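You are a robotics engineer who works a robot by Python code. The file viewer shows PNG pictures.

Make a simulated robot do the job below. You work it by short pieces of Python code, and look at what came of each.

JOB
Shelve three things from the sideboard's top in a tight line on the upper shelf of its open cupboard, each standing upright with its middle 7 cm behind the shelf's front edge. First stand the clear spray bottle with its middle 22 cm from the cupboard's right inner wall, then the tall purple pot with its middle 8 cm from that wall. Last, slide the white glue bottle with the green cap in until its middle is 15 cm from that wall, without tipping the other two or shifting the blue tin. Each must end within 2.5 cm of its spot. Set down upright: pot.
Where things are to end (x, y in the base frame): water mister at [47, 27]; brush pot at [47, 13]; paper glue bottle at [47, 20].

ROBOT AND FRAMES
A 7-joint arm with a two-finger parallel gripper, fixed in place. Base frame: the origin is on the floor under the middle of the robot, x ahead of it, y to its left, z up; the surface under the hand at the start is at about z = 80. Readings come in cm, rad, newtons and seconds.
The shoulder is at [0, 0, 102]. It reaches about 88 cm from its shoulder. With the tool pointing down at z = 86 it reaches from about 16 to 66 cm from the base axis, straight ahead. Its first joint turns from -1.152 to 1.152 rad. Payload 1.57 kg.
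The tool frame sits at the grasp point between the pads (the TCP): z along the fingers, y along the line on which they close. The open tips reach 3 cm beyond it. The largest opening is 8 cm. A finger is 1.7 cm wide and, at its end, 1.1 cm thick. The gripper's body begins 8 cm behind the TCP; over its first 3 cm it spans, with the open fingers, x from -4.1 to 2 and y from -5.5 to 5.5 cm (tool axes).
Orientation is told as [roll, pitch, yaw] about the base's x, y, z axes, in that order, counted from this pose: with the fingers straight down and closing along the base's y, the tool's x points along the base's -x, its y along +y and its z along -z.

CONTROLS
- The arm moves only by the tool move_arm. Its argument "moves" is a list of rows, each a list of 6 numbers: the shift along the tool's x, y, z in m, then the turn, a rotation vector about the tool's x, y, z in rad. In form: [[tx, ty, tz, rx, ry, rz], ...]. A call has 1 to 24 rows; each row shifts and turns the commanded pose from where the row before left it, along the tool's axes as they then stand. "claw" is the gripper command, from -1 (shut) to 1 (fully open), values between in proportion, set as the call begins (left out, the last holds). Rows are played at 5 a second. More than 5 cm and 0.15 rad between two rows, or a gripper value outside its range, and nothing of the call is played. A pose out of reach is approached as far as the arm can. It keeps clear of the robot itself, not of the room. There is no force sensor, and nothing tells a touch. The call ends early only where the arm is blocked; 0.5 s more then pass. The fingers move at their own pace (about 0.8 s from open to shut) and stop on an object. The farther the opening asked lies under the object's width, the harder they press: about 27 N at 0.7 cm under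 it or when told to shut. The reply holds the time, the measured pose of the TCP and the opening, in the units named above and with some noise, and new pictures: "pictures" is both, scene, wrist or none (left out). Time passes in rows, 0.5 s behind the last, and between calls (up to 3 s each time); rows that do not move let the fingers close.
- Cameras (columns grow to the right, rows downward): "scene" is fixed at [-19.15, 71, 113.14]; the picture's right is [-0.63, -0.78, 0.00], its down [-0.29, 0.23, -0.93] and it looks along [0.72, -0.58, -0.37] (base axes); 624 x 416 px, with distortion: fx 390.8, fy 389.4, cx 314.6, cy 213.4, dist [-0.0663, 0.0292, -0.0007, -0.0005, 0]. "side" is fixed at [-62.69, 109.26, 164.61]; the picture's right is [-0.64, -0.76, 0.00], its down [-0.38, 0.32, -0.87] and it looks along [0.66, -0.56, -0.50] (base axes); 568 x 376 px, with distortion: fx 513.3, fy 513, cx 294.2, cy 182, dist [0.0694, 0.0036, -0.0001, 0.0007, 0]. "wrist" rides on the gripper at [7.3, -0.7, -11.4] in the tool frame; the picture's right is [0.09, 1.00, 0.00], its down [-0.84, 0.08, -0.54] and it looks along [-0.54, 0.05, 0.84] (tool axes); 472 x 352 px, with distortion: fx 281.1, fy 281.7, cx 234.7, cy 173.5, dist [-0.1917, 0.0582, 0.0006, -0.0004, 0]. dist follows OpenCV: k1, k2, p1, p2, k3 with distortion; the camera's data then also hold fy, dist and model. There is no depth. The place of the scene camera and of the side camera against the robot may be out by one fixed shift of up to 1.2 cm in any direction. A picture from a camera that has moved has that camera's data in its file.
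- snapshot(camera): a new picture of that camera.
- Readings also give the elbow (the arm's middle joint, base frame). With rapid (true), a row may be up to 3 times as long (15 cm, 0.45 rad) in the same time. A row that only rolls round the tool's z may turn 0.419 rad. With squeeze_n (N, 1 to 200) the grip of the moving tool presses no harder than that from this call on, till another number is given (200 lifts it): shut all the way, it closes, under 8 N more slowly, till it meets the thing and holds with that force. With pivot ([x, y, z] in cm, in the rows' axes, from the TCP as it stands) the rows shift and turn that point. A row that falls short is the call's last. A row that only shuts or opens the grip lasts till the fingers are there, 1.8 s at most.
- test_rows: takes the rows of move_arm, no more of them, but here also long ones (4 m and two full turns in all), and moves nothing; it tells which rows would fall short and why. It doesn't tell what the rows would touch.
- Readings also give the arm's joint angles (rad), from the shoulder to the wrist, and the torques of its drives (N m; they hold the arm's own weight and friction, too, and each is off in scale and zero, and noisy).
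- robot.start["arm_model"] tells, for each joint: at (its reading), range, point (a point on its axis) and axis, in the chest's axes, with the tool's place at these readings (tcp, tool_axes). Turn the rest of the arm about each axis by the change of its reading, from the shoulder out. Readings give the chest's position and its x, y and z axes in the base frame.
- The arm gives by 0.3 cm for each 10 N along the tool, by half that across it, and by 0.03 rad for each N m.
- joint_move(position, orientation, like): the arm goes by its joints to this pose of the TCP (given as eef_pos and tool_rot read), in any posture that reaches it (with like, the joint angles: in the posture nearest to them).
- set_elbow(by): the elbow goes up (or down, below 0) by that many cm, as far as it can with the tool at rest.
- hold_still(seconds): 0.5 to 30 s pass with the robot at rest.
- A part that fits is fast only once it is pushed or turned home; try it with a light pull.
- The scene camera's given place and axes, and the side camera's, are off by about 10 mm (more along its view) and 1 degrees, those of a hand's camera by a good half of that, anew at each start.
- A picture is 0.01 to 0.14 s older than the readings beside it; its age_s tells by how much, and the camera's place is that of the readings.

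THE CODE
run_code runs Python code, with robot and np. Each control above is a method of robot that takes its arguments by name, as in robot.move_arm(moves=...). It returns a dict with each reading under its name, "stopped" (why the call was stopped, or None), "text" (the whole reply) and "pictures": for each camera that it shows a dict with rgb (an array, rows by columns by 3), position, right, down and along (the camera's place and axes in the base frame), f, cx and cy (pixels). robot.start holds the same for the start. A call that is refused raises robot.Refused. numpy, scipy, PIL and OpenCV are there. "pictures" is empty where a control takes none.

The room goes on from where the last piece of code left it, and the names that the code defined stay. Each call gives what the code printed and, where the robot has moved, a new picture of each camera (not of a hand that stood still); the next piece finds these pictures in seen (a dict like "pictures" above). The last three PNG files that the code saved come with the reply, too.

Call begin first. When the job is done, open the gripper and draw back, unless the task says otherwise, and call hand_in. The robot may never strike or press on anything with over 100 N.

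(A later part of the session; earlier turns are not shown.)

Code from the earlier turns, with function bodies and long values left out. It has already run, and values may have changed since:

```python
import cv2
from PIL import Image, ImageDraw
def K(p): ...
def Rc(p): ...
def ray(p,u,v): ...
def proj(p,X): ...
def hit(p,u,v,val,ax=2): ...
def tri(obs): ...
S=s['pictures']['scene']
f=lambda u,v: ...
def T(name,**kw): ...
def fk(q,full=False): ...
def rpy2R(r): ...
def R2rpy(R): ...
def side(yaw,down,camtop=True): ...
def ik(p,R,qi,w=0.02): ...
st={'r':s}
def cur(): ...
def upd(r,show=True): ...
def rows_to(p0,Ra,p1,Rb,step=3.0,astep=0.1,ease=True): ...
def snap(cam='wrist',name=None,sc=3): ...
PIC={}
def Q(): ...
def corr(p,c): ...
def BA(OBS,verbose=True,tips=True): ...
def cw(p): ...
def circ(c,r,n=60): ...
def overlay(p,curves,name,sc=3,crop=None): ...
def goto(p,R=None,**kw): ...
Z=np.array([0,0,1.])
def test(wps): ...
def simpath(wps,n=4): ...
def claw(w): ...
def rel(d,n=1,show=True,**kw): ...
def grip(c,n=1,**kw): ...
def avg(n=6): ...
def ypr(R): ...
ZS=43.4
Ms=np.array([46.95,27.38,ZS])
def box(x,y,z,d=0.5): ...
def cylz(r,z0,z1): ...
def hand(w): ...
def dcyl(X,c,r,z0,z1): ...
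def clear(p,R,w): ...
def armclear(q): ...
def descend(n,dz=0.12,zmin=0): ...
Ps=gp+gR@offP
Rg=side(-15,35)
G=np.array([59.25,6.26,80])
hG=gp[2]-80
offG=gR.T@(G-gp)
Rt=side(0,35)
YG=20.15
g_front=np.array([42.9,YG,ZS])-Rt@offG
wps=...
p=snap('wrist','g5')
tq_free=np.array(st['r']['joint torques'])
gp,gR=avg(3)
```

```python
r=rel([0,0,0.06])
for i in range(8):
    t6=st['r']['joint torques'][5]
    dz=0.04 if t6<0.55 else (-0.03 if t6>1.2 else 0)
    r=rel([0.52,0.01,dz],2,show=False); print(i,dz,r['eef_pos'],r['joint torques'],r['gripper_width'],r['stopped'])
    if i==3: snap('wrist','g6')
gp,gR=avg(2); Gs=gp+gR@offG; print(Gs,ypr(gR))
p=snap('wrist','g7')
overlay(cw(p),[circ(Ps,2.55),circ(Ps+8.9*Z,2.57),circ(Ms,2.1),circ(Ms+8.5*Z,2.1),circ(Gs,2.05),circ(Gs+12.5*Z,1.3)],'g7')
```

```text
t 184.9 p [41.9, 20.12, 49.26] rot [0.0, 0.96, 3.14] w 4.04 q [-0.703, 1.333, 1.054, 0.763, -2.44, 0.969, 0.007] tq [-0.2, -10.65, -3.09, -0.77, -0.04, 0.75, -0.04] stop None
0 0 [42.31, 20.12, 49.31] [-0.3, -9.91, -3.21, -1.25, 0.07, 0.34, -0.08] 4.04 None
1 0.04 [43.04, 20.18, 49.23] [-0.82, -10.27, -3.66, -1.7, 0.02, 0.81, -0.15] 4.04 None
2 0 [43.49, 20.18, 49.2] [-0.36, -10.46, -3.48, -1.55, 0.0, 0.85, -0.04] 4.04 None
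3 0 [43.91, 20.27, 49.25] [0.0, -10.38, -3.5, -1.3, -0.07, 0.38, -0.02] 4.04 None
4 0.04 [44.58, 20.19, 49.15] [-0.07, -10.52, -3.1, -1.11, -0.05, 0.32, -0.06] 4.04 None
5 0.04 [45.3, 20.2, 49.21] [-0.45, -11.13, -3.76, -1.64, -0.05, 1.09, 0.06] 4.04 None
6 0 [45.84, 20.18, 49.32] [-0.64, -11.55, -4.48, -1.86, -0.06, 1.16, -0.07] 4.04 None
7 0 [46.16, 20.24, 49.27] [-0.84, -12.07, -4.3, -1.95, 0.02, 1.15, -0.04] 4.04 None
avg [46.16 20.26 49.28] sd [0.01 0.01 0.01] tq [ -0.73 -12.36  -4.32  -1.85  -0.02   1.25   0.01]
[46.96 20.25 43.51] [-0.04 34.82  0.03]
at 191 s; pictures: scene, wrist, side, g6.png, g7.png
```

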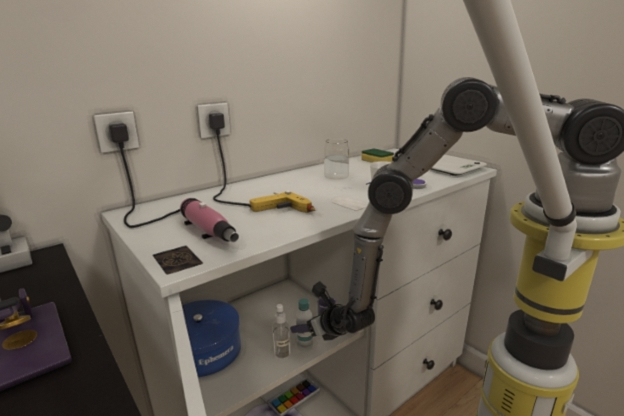

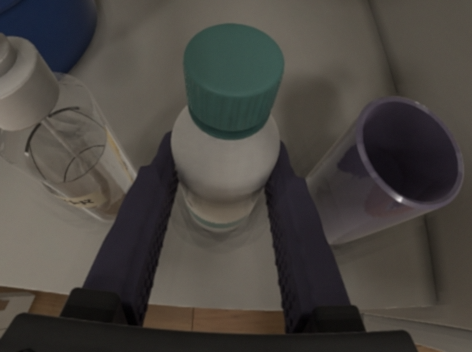

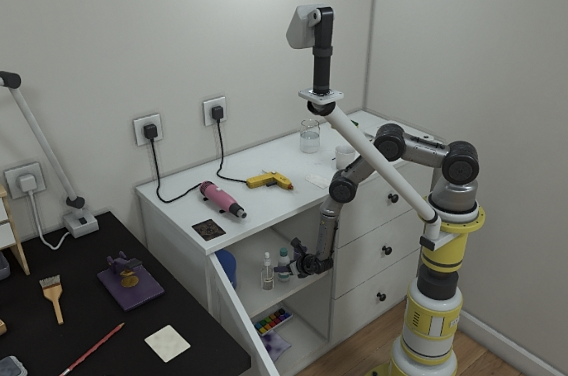

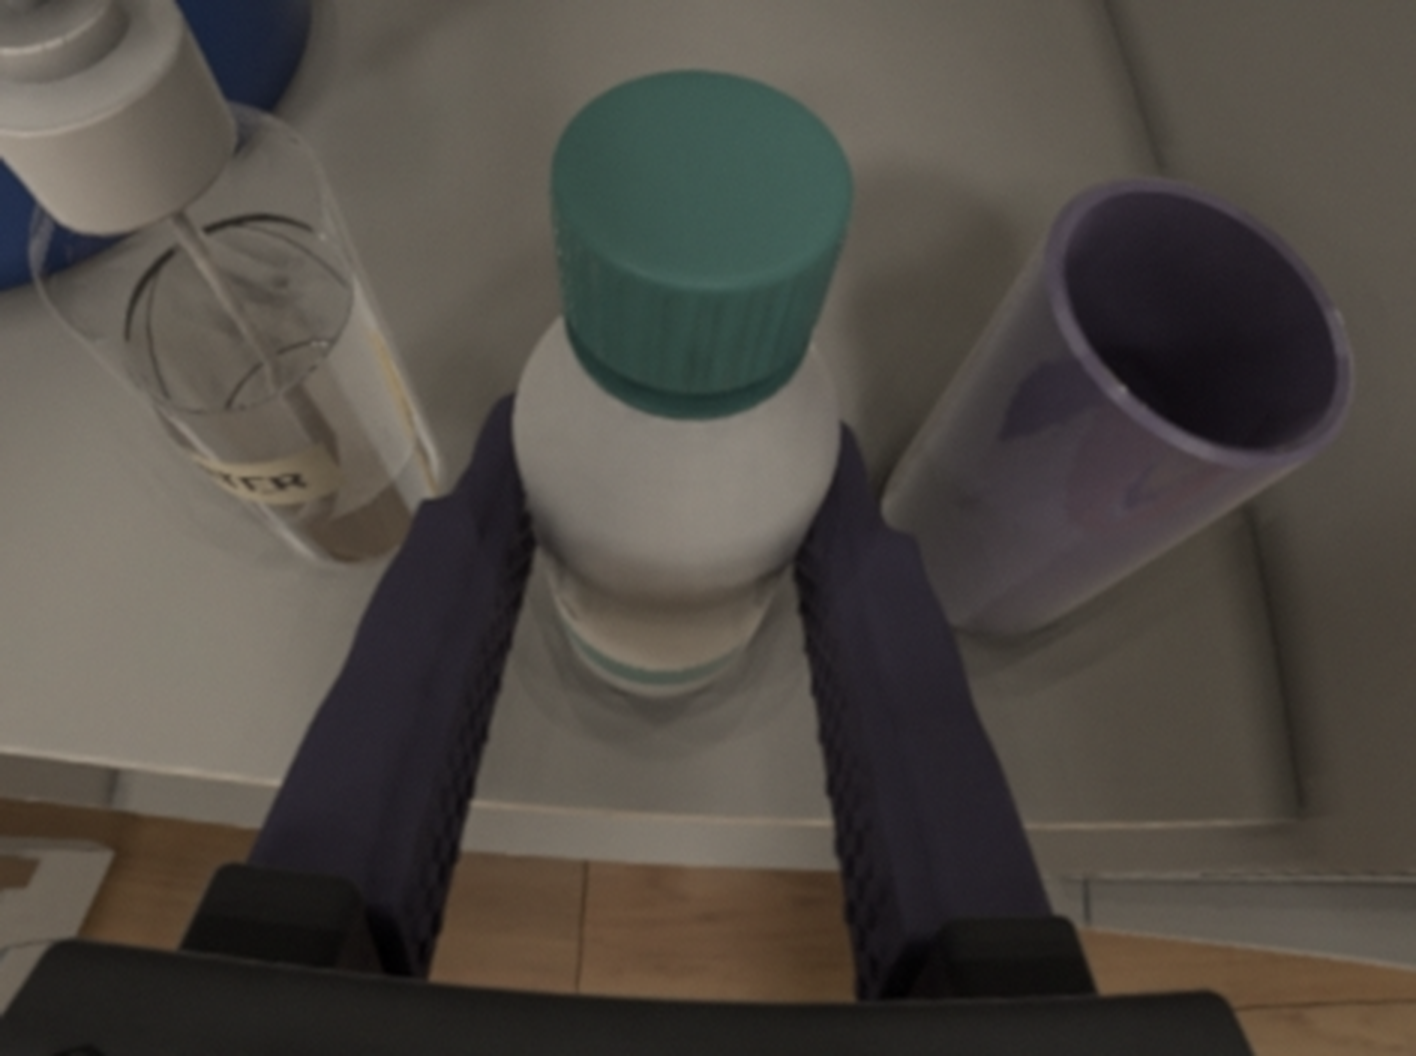

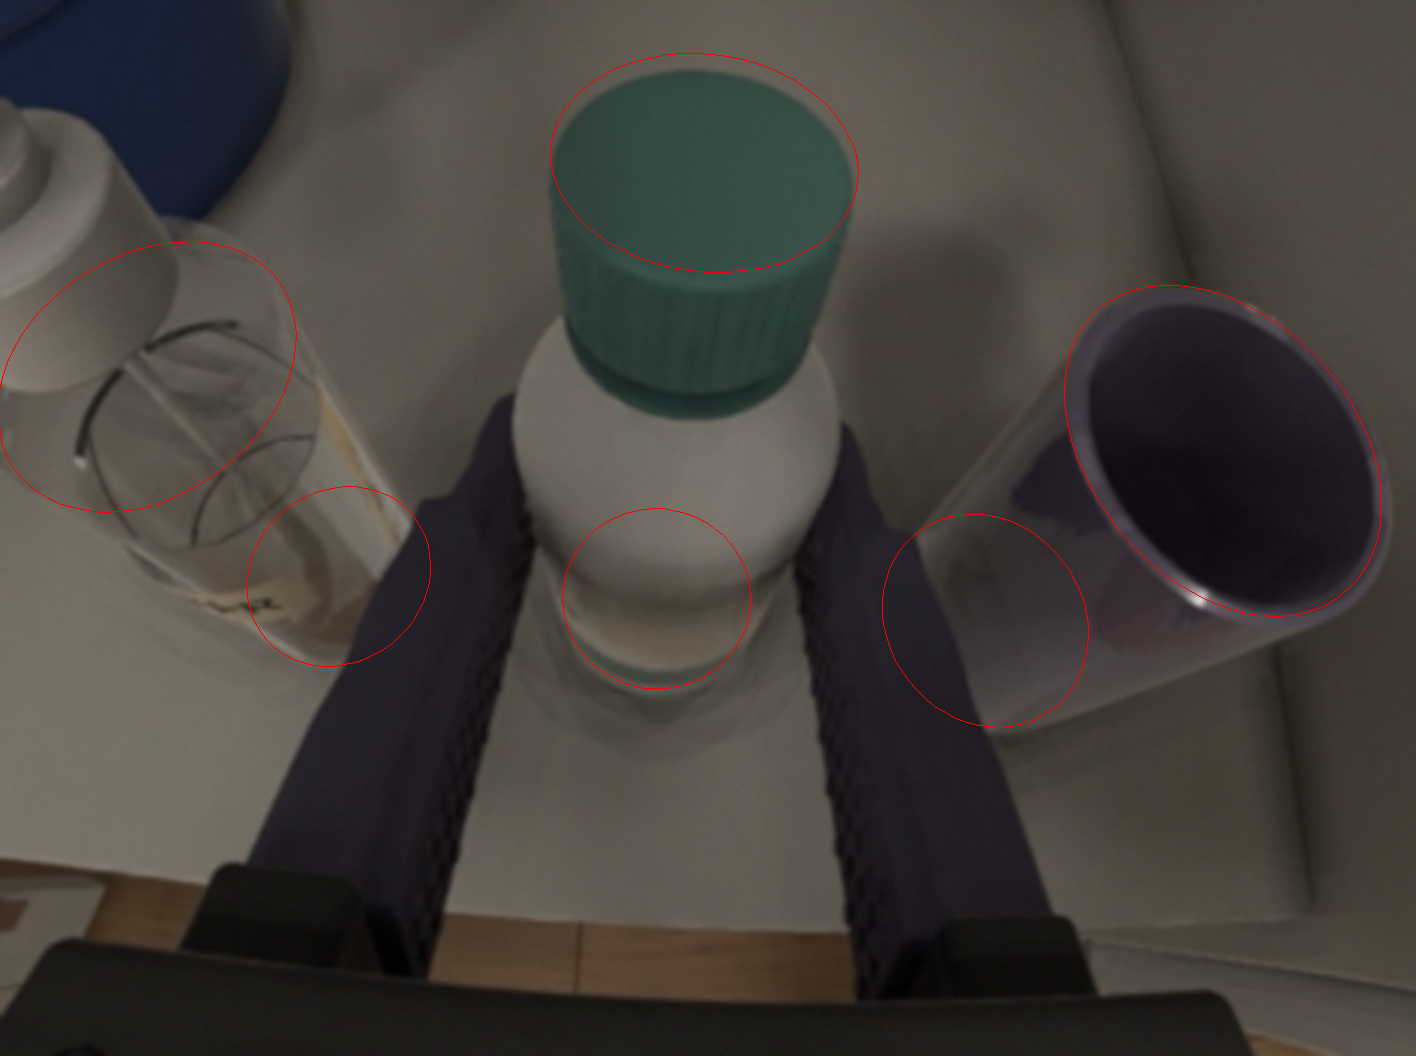

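```python
rel([0,-0.04,-0.06]); avg(2)
grip(claw(5.2),4)
snap('wrist','g8')
rel([-3,0,1.5],6); rel([-6,0,3.5],6)
p=snap('wrist','g9')
overlay(cw(p),[circ(Ps,2.55),circ(Ps+8.9*Z,2.57),circ(Ms,2.1),circ(Ms+8.5*Z,2.1),circ(Gs*[1,1,0]+ZS*Z,2.05),circ(Gs*[1,1,0]+(ZS+12.5)*Z,1.3)],'g9')
```

```text
t 191.7 p [46.21, 20.29, 49.26] rot [-0.002, 0.964, 3.141] w 4.04 q [-0.627, 1.381, 0.967, 0.709, -2.475, 0.894, -0.065] tq [-0.64, -11.07, -3.98, -1.42, -0.14, 0.66, 0.04] stop None
avg [46.21 20.29 49.26] sd [0. 0. 0.] tq [ -0.94 -10.36  -3.3   -1.54  -0.04   0.54  -0.04]
t 193.4 p [46.3, 20.28, 49.08] rot [-0.002, 0.964, 3.141] w 5.23 q [-0.625, 1.384, 0.967, 0.707, -2.477, 0.895, -0.063] tq [-0.48, -11.74, -4.14, -1.56, -0.02, 1.05, -0.03] stop None
t 195.0 p [43.12, 20.13, 50.7] rot [-0.004, 0.964, 3.141] w 5.23 q [-0.681, 1.281, 1.058, 0.792, -2.456, 0.956, -0.005] tq [-0.55, -10.7, -3.8, -1.53, 0.06, 1.02, 0.0] stop None
t 196.6 p [37.04, 20.25, 54.19] rot [-0.004, 0.964, 3.139] w 5.23 q [-0.817, 1.094, 1.203, 0.963, -2.377, 1.047, 0.101] tq [-0.58, -10.37, -3.19, -0.85, 0.03, 1.12, -0.02] stop None
at 197 s; pictures: scene, wrist, side, g8.png, g9.png
```

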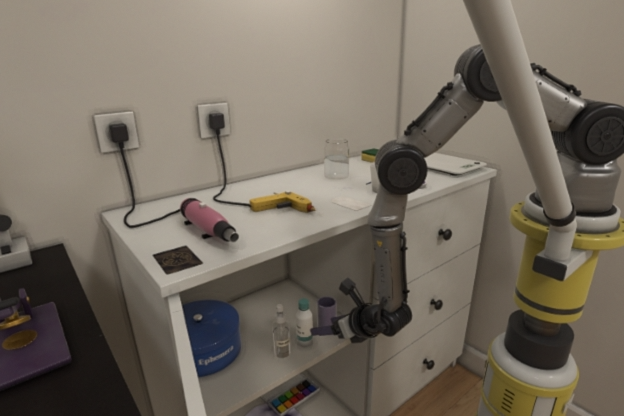

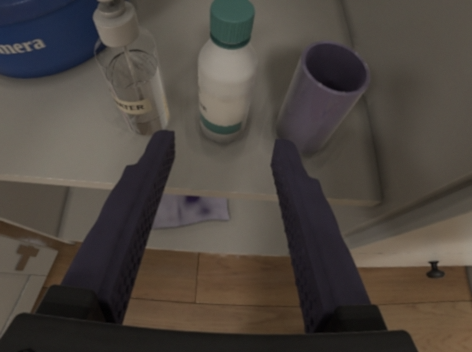

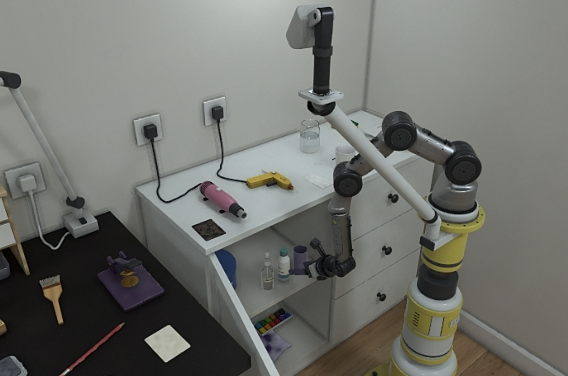

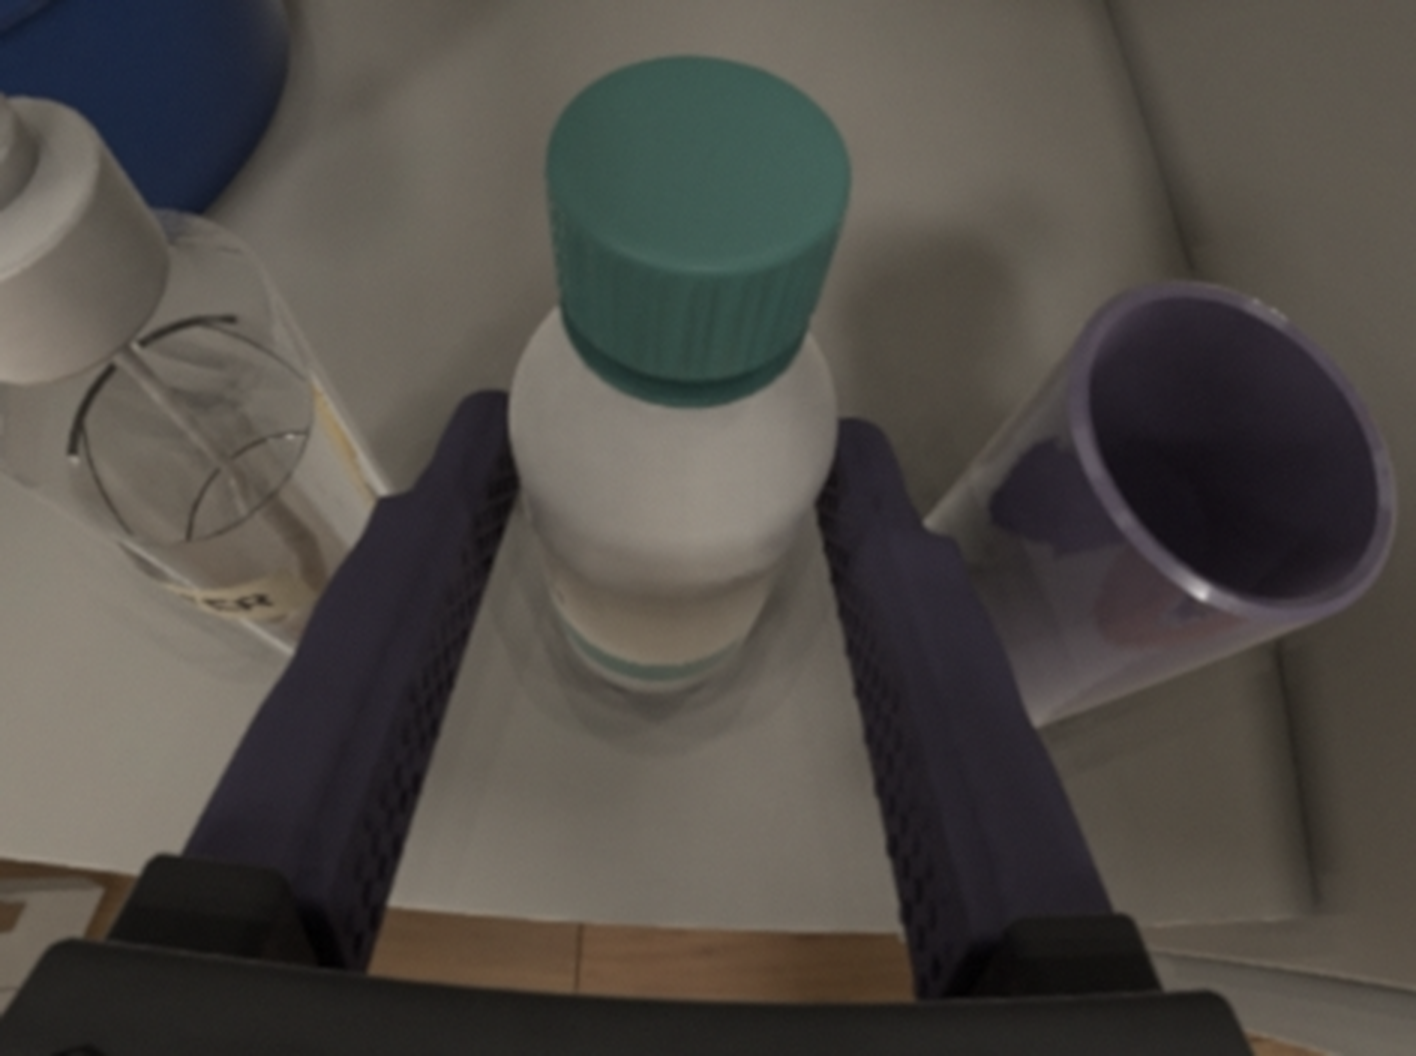

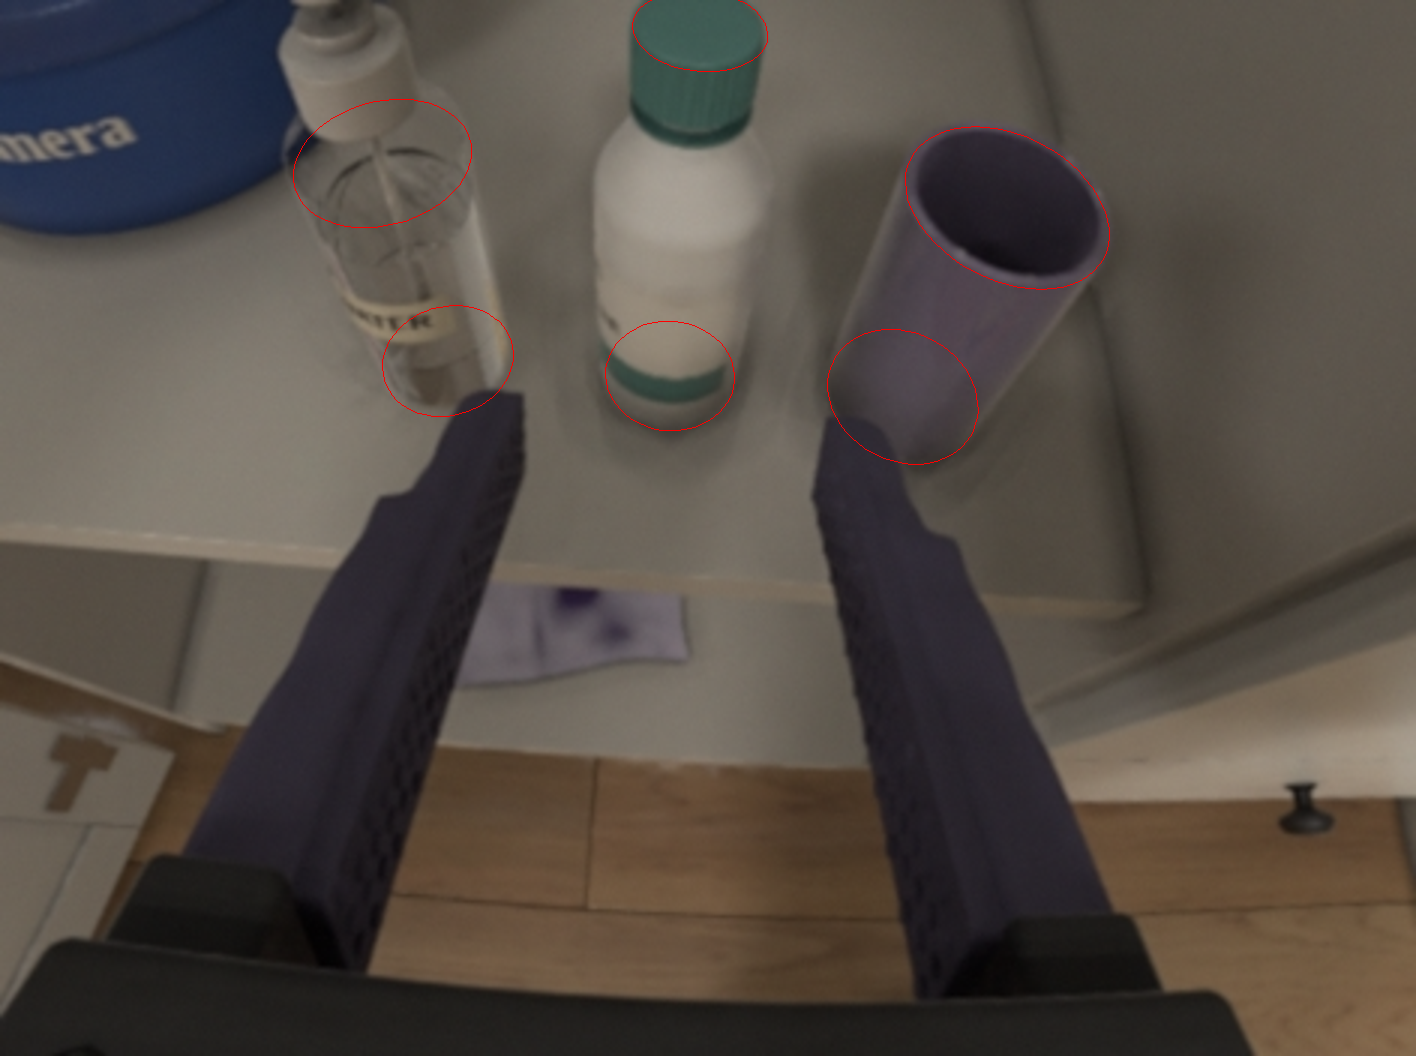

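```python
goto([33,22,59],side(8,35)); goto([28,33,64],side(32,35),claw=1.0)
goto([28,33,72],side(32,35)); p=snap('wrist','e1')
goto([28,33,100],side(32,35)); goto([38,25,110],side(10,35))
upd(robot.hold_still(seconds=2))
g=cw(PIC['g9'])
print('edge x',hit(g,*f(680,568),ZS),'wall y',hit(g,*f(1140,520),ZS))
print('pot',hit(g,*f(1008,205),ZS+8.9),'glue',hit(g,*f(699,30),ZS+12.45))
e=snap('scene','e2')
d=np.abs(cv2.GaussianBlur(e['rgb'],(3,3),0).astype(int)-cv2.GaussianBlur(S['rgb'],(3,3),0).astype(int)).max(2)
Image.fromarray(np.clip(d*5,0,255).astype(np.uint8)).resize((1248,832)).save('diff.png')
```

```text
t 198.1 p [33.1, 21.99, 59.17] rot [0.007, 0.956, -3.002] w 5.23 q [-0.911, 0.869, 1.314, 1.154, -2.442, 1.101, 0.148] tq [-0.96, -8.93, -3.51, -0.57, 0.11, 0.97, 0.04] stop None
t 200.1 p [27.94, 32.79, 63.94] rot [0.0, 0.96, -2.581] w 8.0 q [-1.072, 0.7, 1.309, 1.264, -2.669, 1.077, 0.073] tq [-1.11, -8.92, -4.08, -1.0, 0.15, 1.03, 0.05] stop None
t 201.9 p [28.04, 33.24, 71.81] rot [0.0, 0.96, -2.581] w 8.0 q [-1.077, 0.419, 1.278, 1.497, -2.642, 1.005, 0.03] tq [-0.17, -8.4, -5.42, -1.47, 0.0, 0.97, -0.03] stop None
t 204.9 p [28.09, 32.84, 100.14] rot [0.0, 0.958, -2.581] w 8.0 q [-1.066, -0.176, 0.651, 2.066, -2.162, 0.497, -0.611] tq [-0.89, -5.4, -5.65, -3.6, -0.16, 0.95, 0.06] stop None
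t 207.1 p [38.39, 24.76, 110.06] rot [-0.005, 0.955, -2.971] w 8.0 q [-0.81, -0.035, 0.19, 2.07, -1.449, 0.51, -1.304] tq [-0.6, -6.34, -5.11, -4.73, -0.33, 0.23, 0.04] stop None
!! off by [ 0.39 -0.24  0.06] [-0.81, -0.035, 0.19, 2.07, -1.449, 0.51, -1.304]
joint torques: [-0.6, -6.34, -5.11, -4.73, -0.33, 0.23, 0.04]
elbow: [3.25, 3.73, 138.35]
joints allow a turn about the tool's z of: [5.061, -1.745]
chest position: [-0.01, 0.07, 101.98]
chest axes: [[1.0, 0.0, 0.0], [0.0, 1.0, 0.0], [0.0, 0.0, 1.0]]
t 209.1 p [38.36, 24.79, 110.06] rot [-0.005, 0.954, -2.971] w 8.0 q [-0.812, -0.037, 0.192, 2.07, -1.452, 0.51, -1.3] tq [-0.41, -6.13, -5.41, -4.31, -0.26, 0.2, -0.03] stop None
edge x [40.5  19.59 43.4 ] wall y [43.14  4.75 43.4 ]
pot [46.87 12.7  52.3 ] glue [46.99 20.28 55.85]
at 209 s; pictures: scene, wrist, side, e1.png, e2.png, diff.png
```

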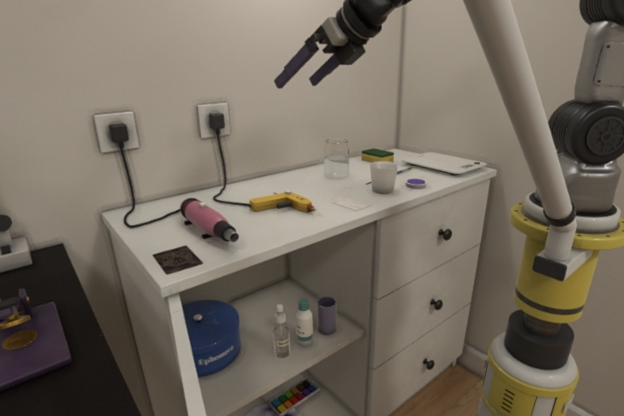

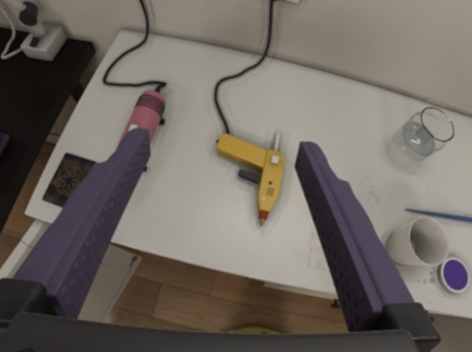

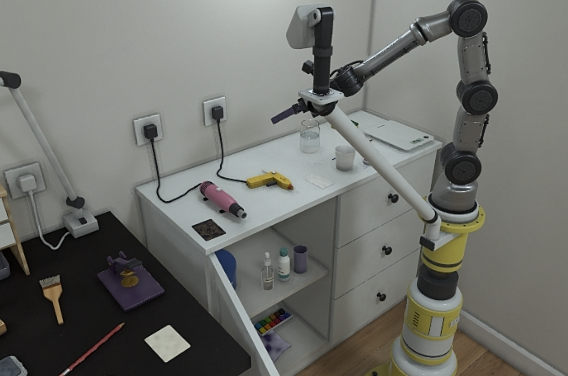

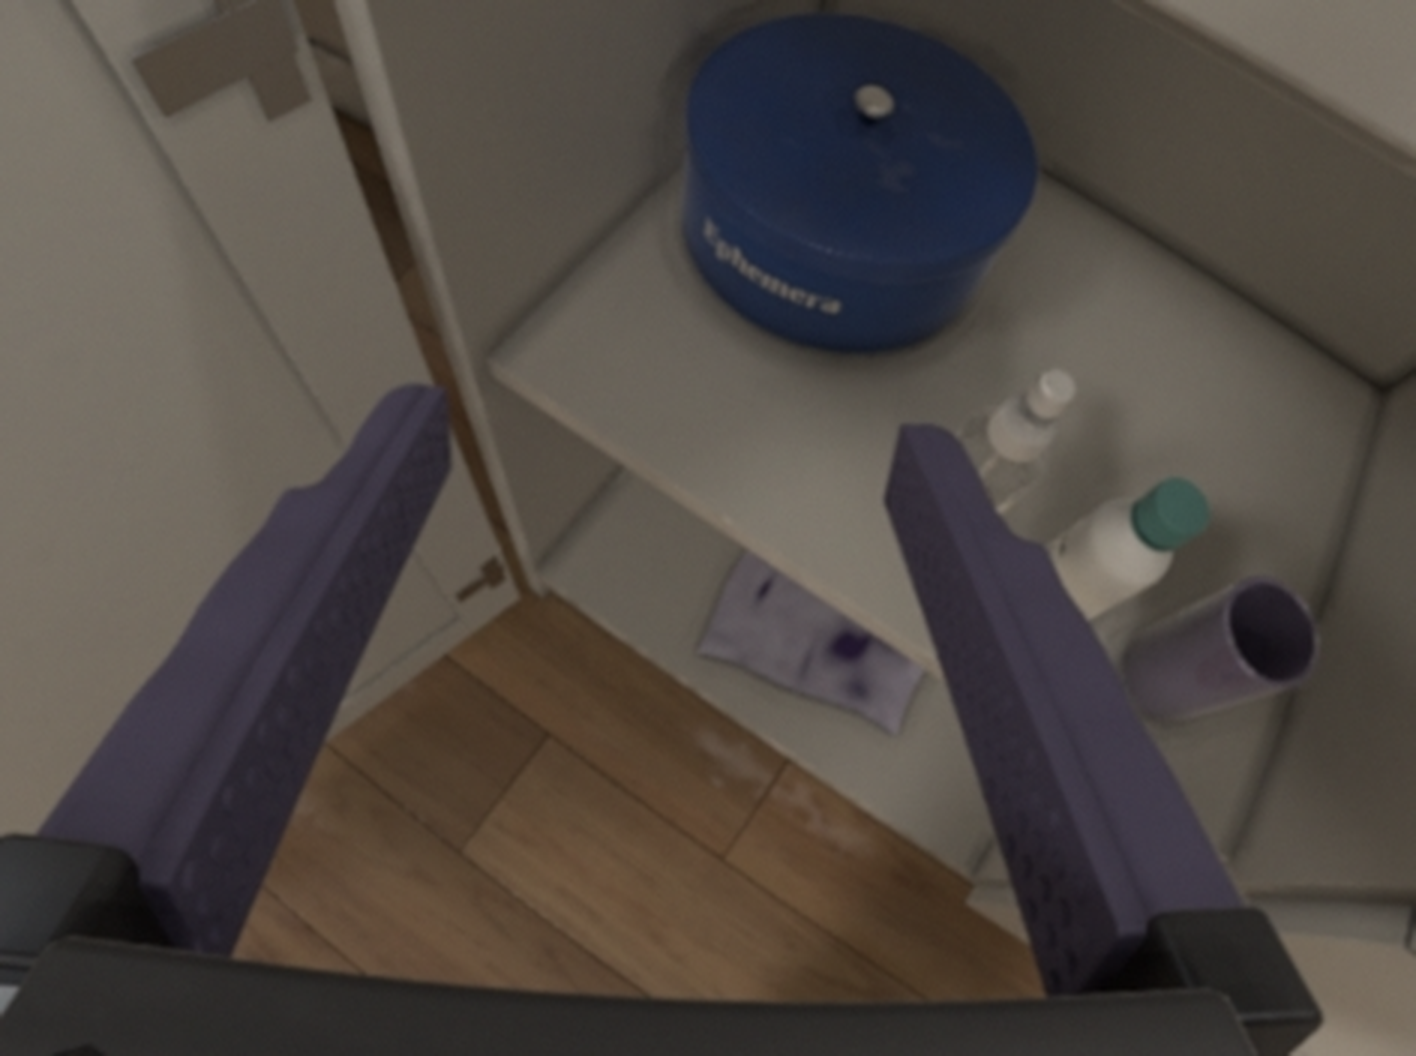

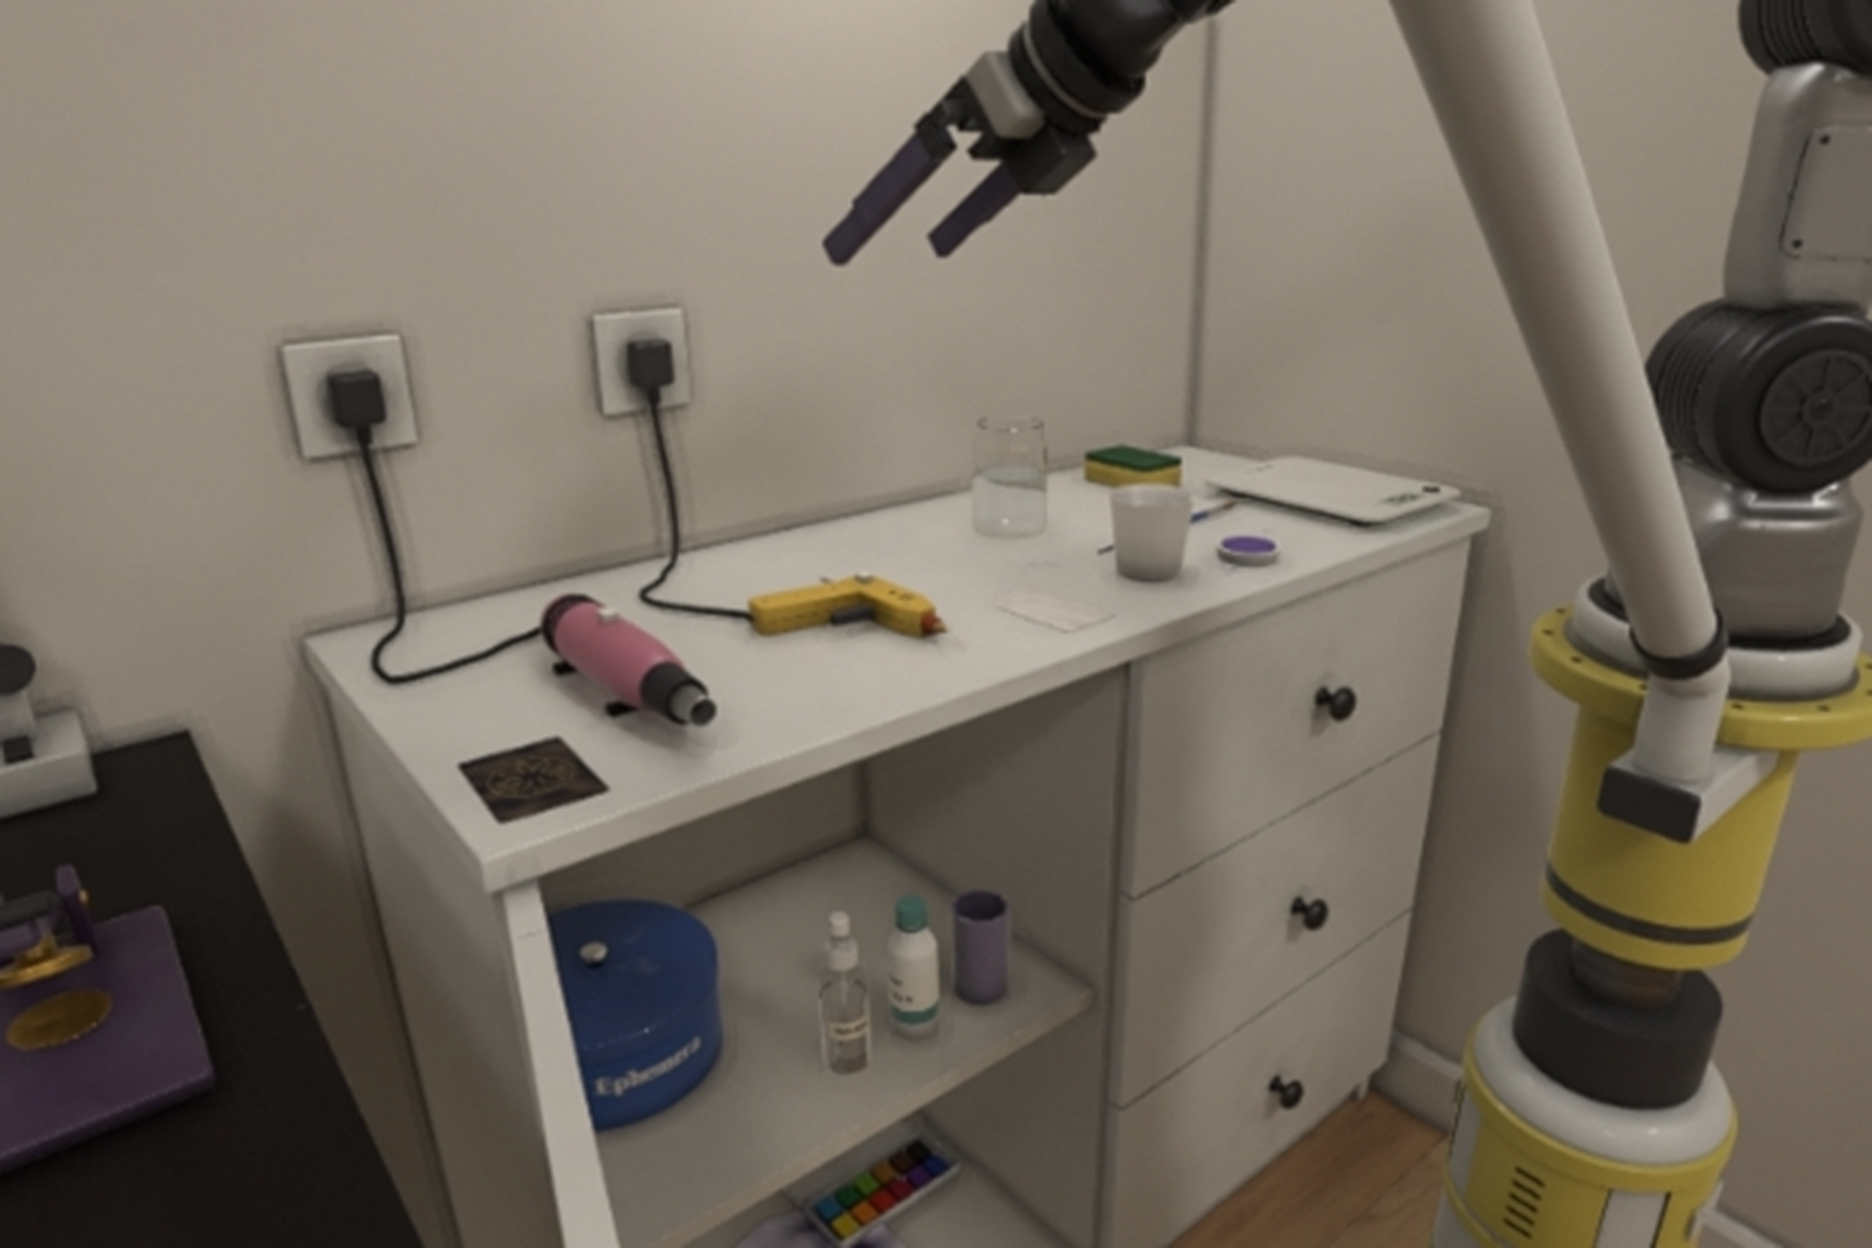

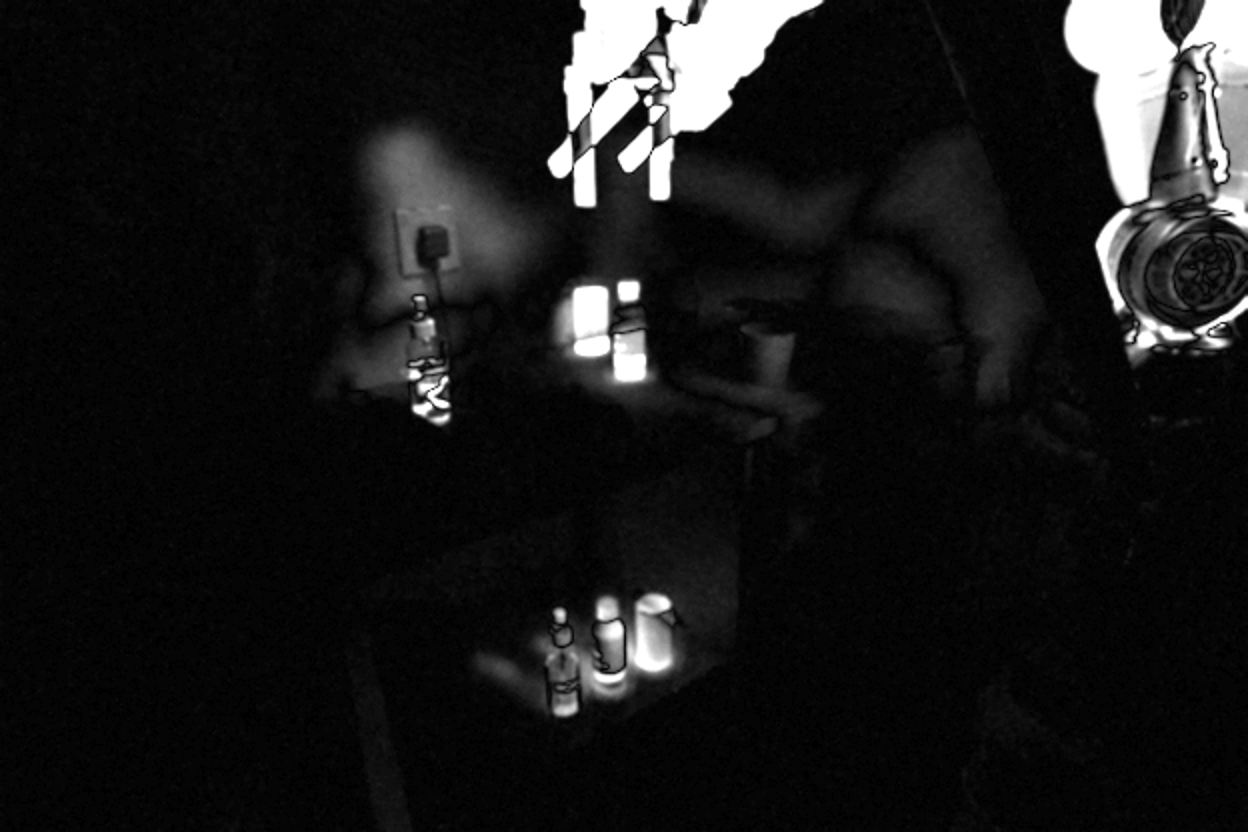

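Request:
hand_in()

```text
Handed in.
```

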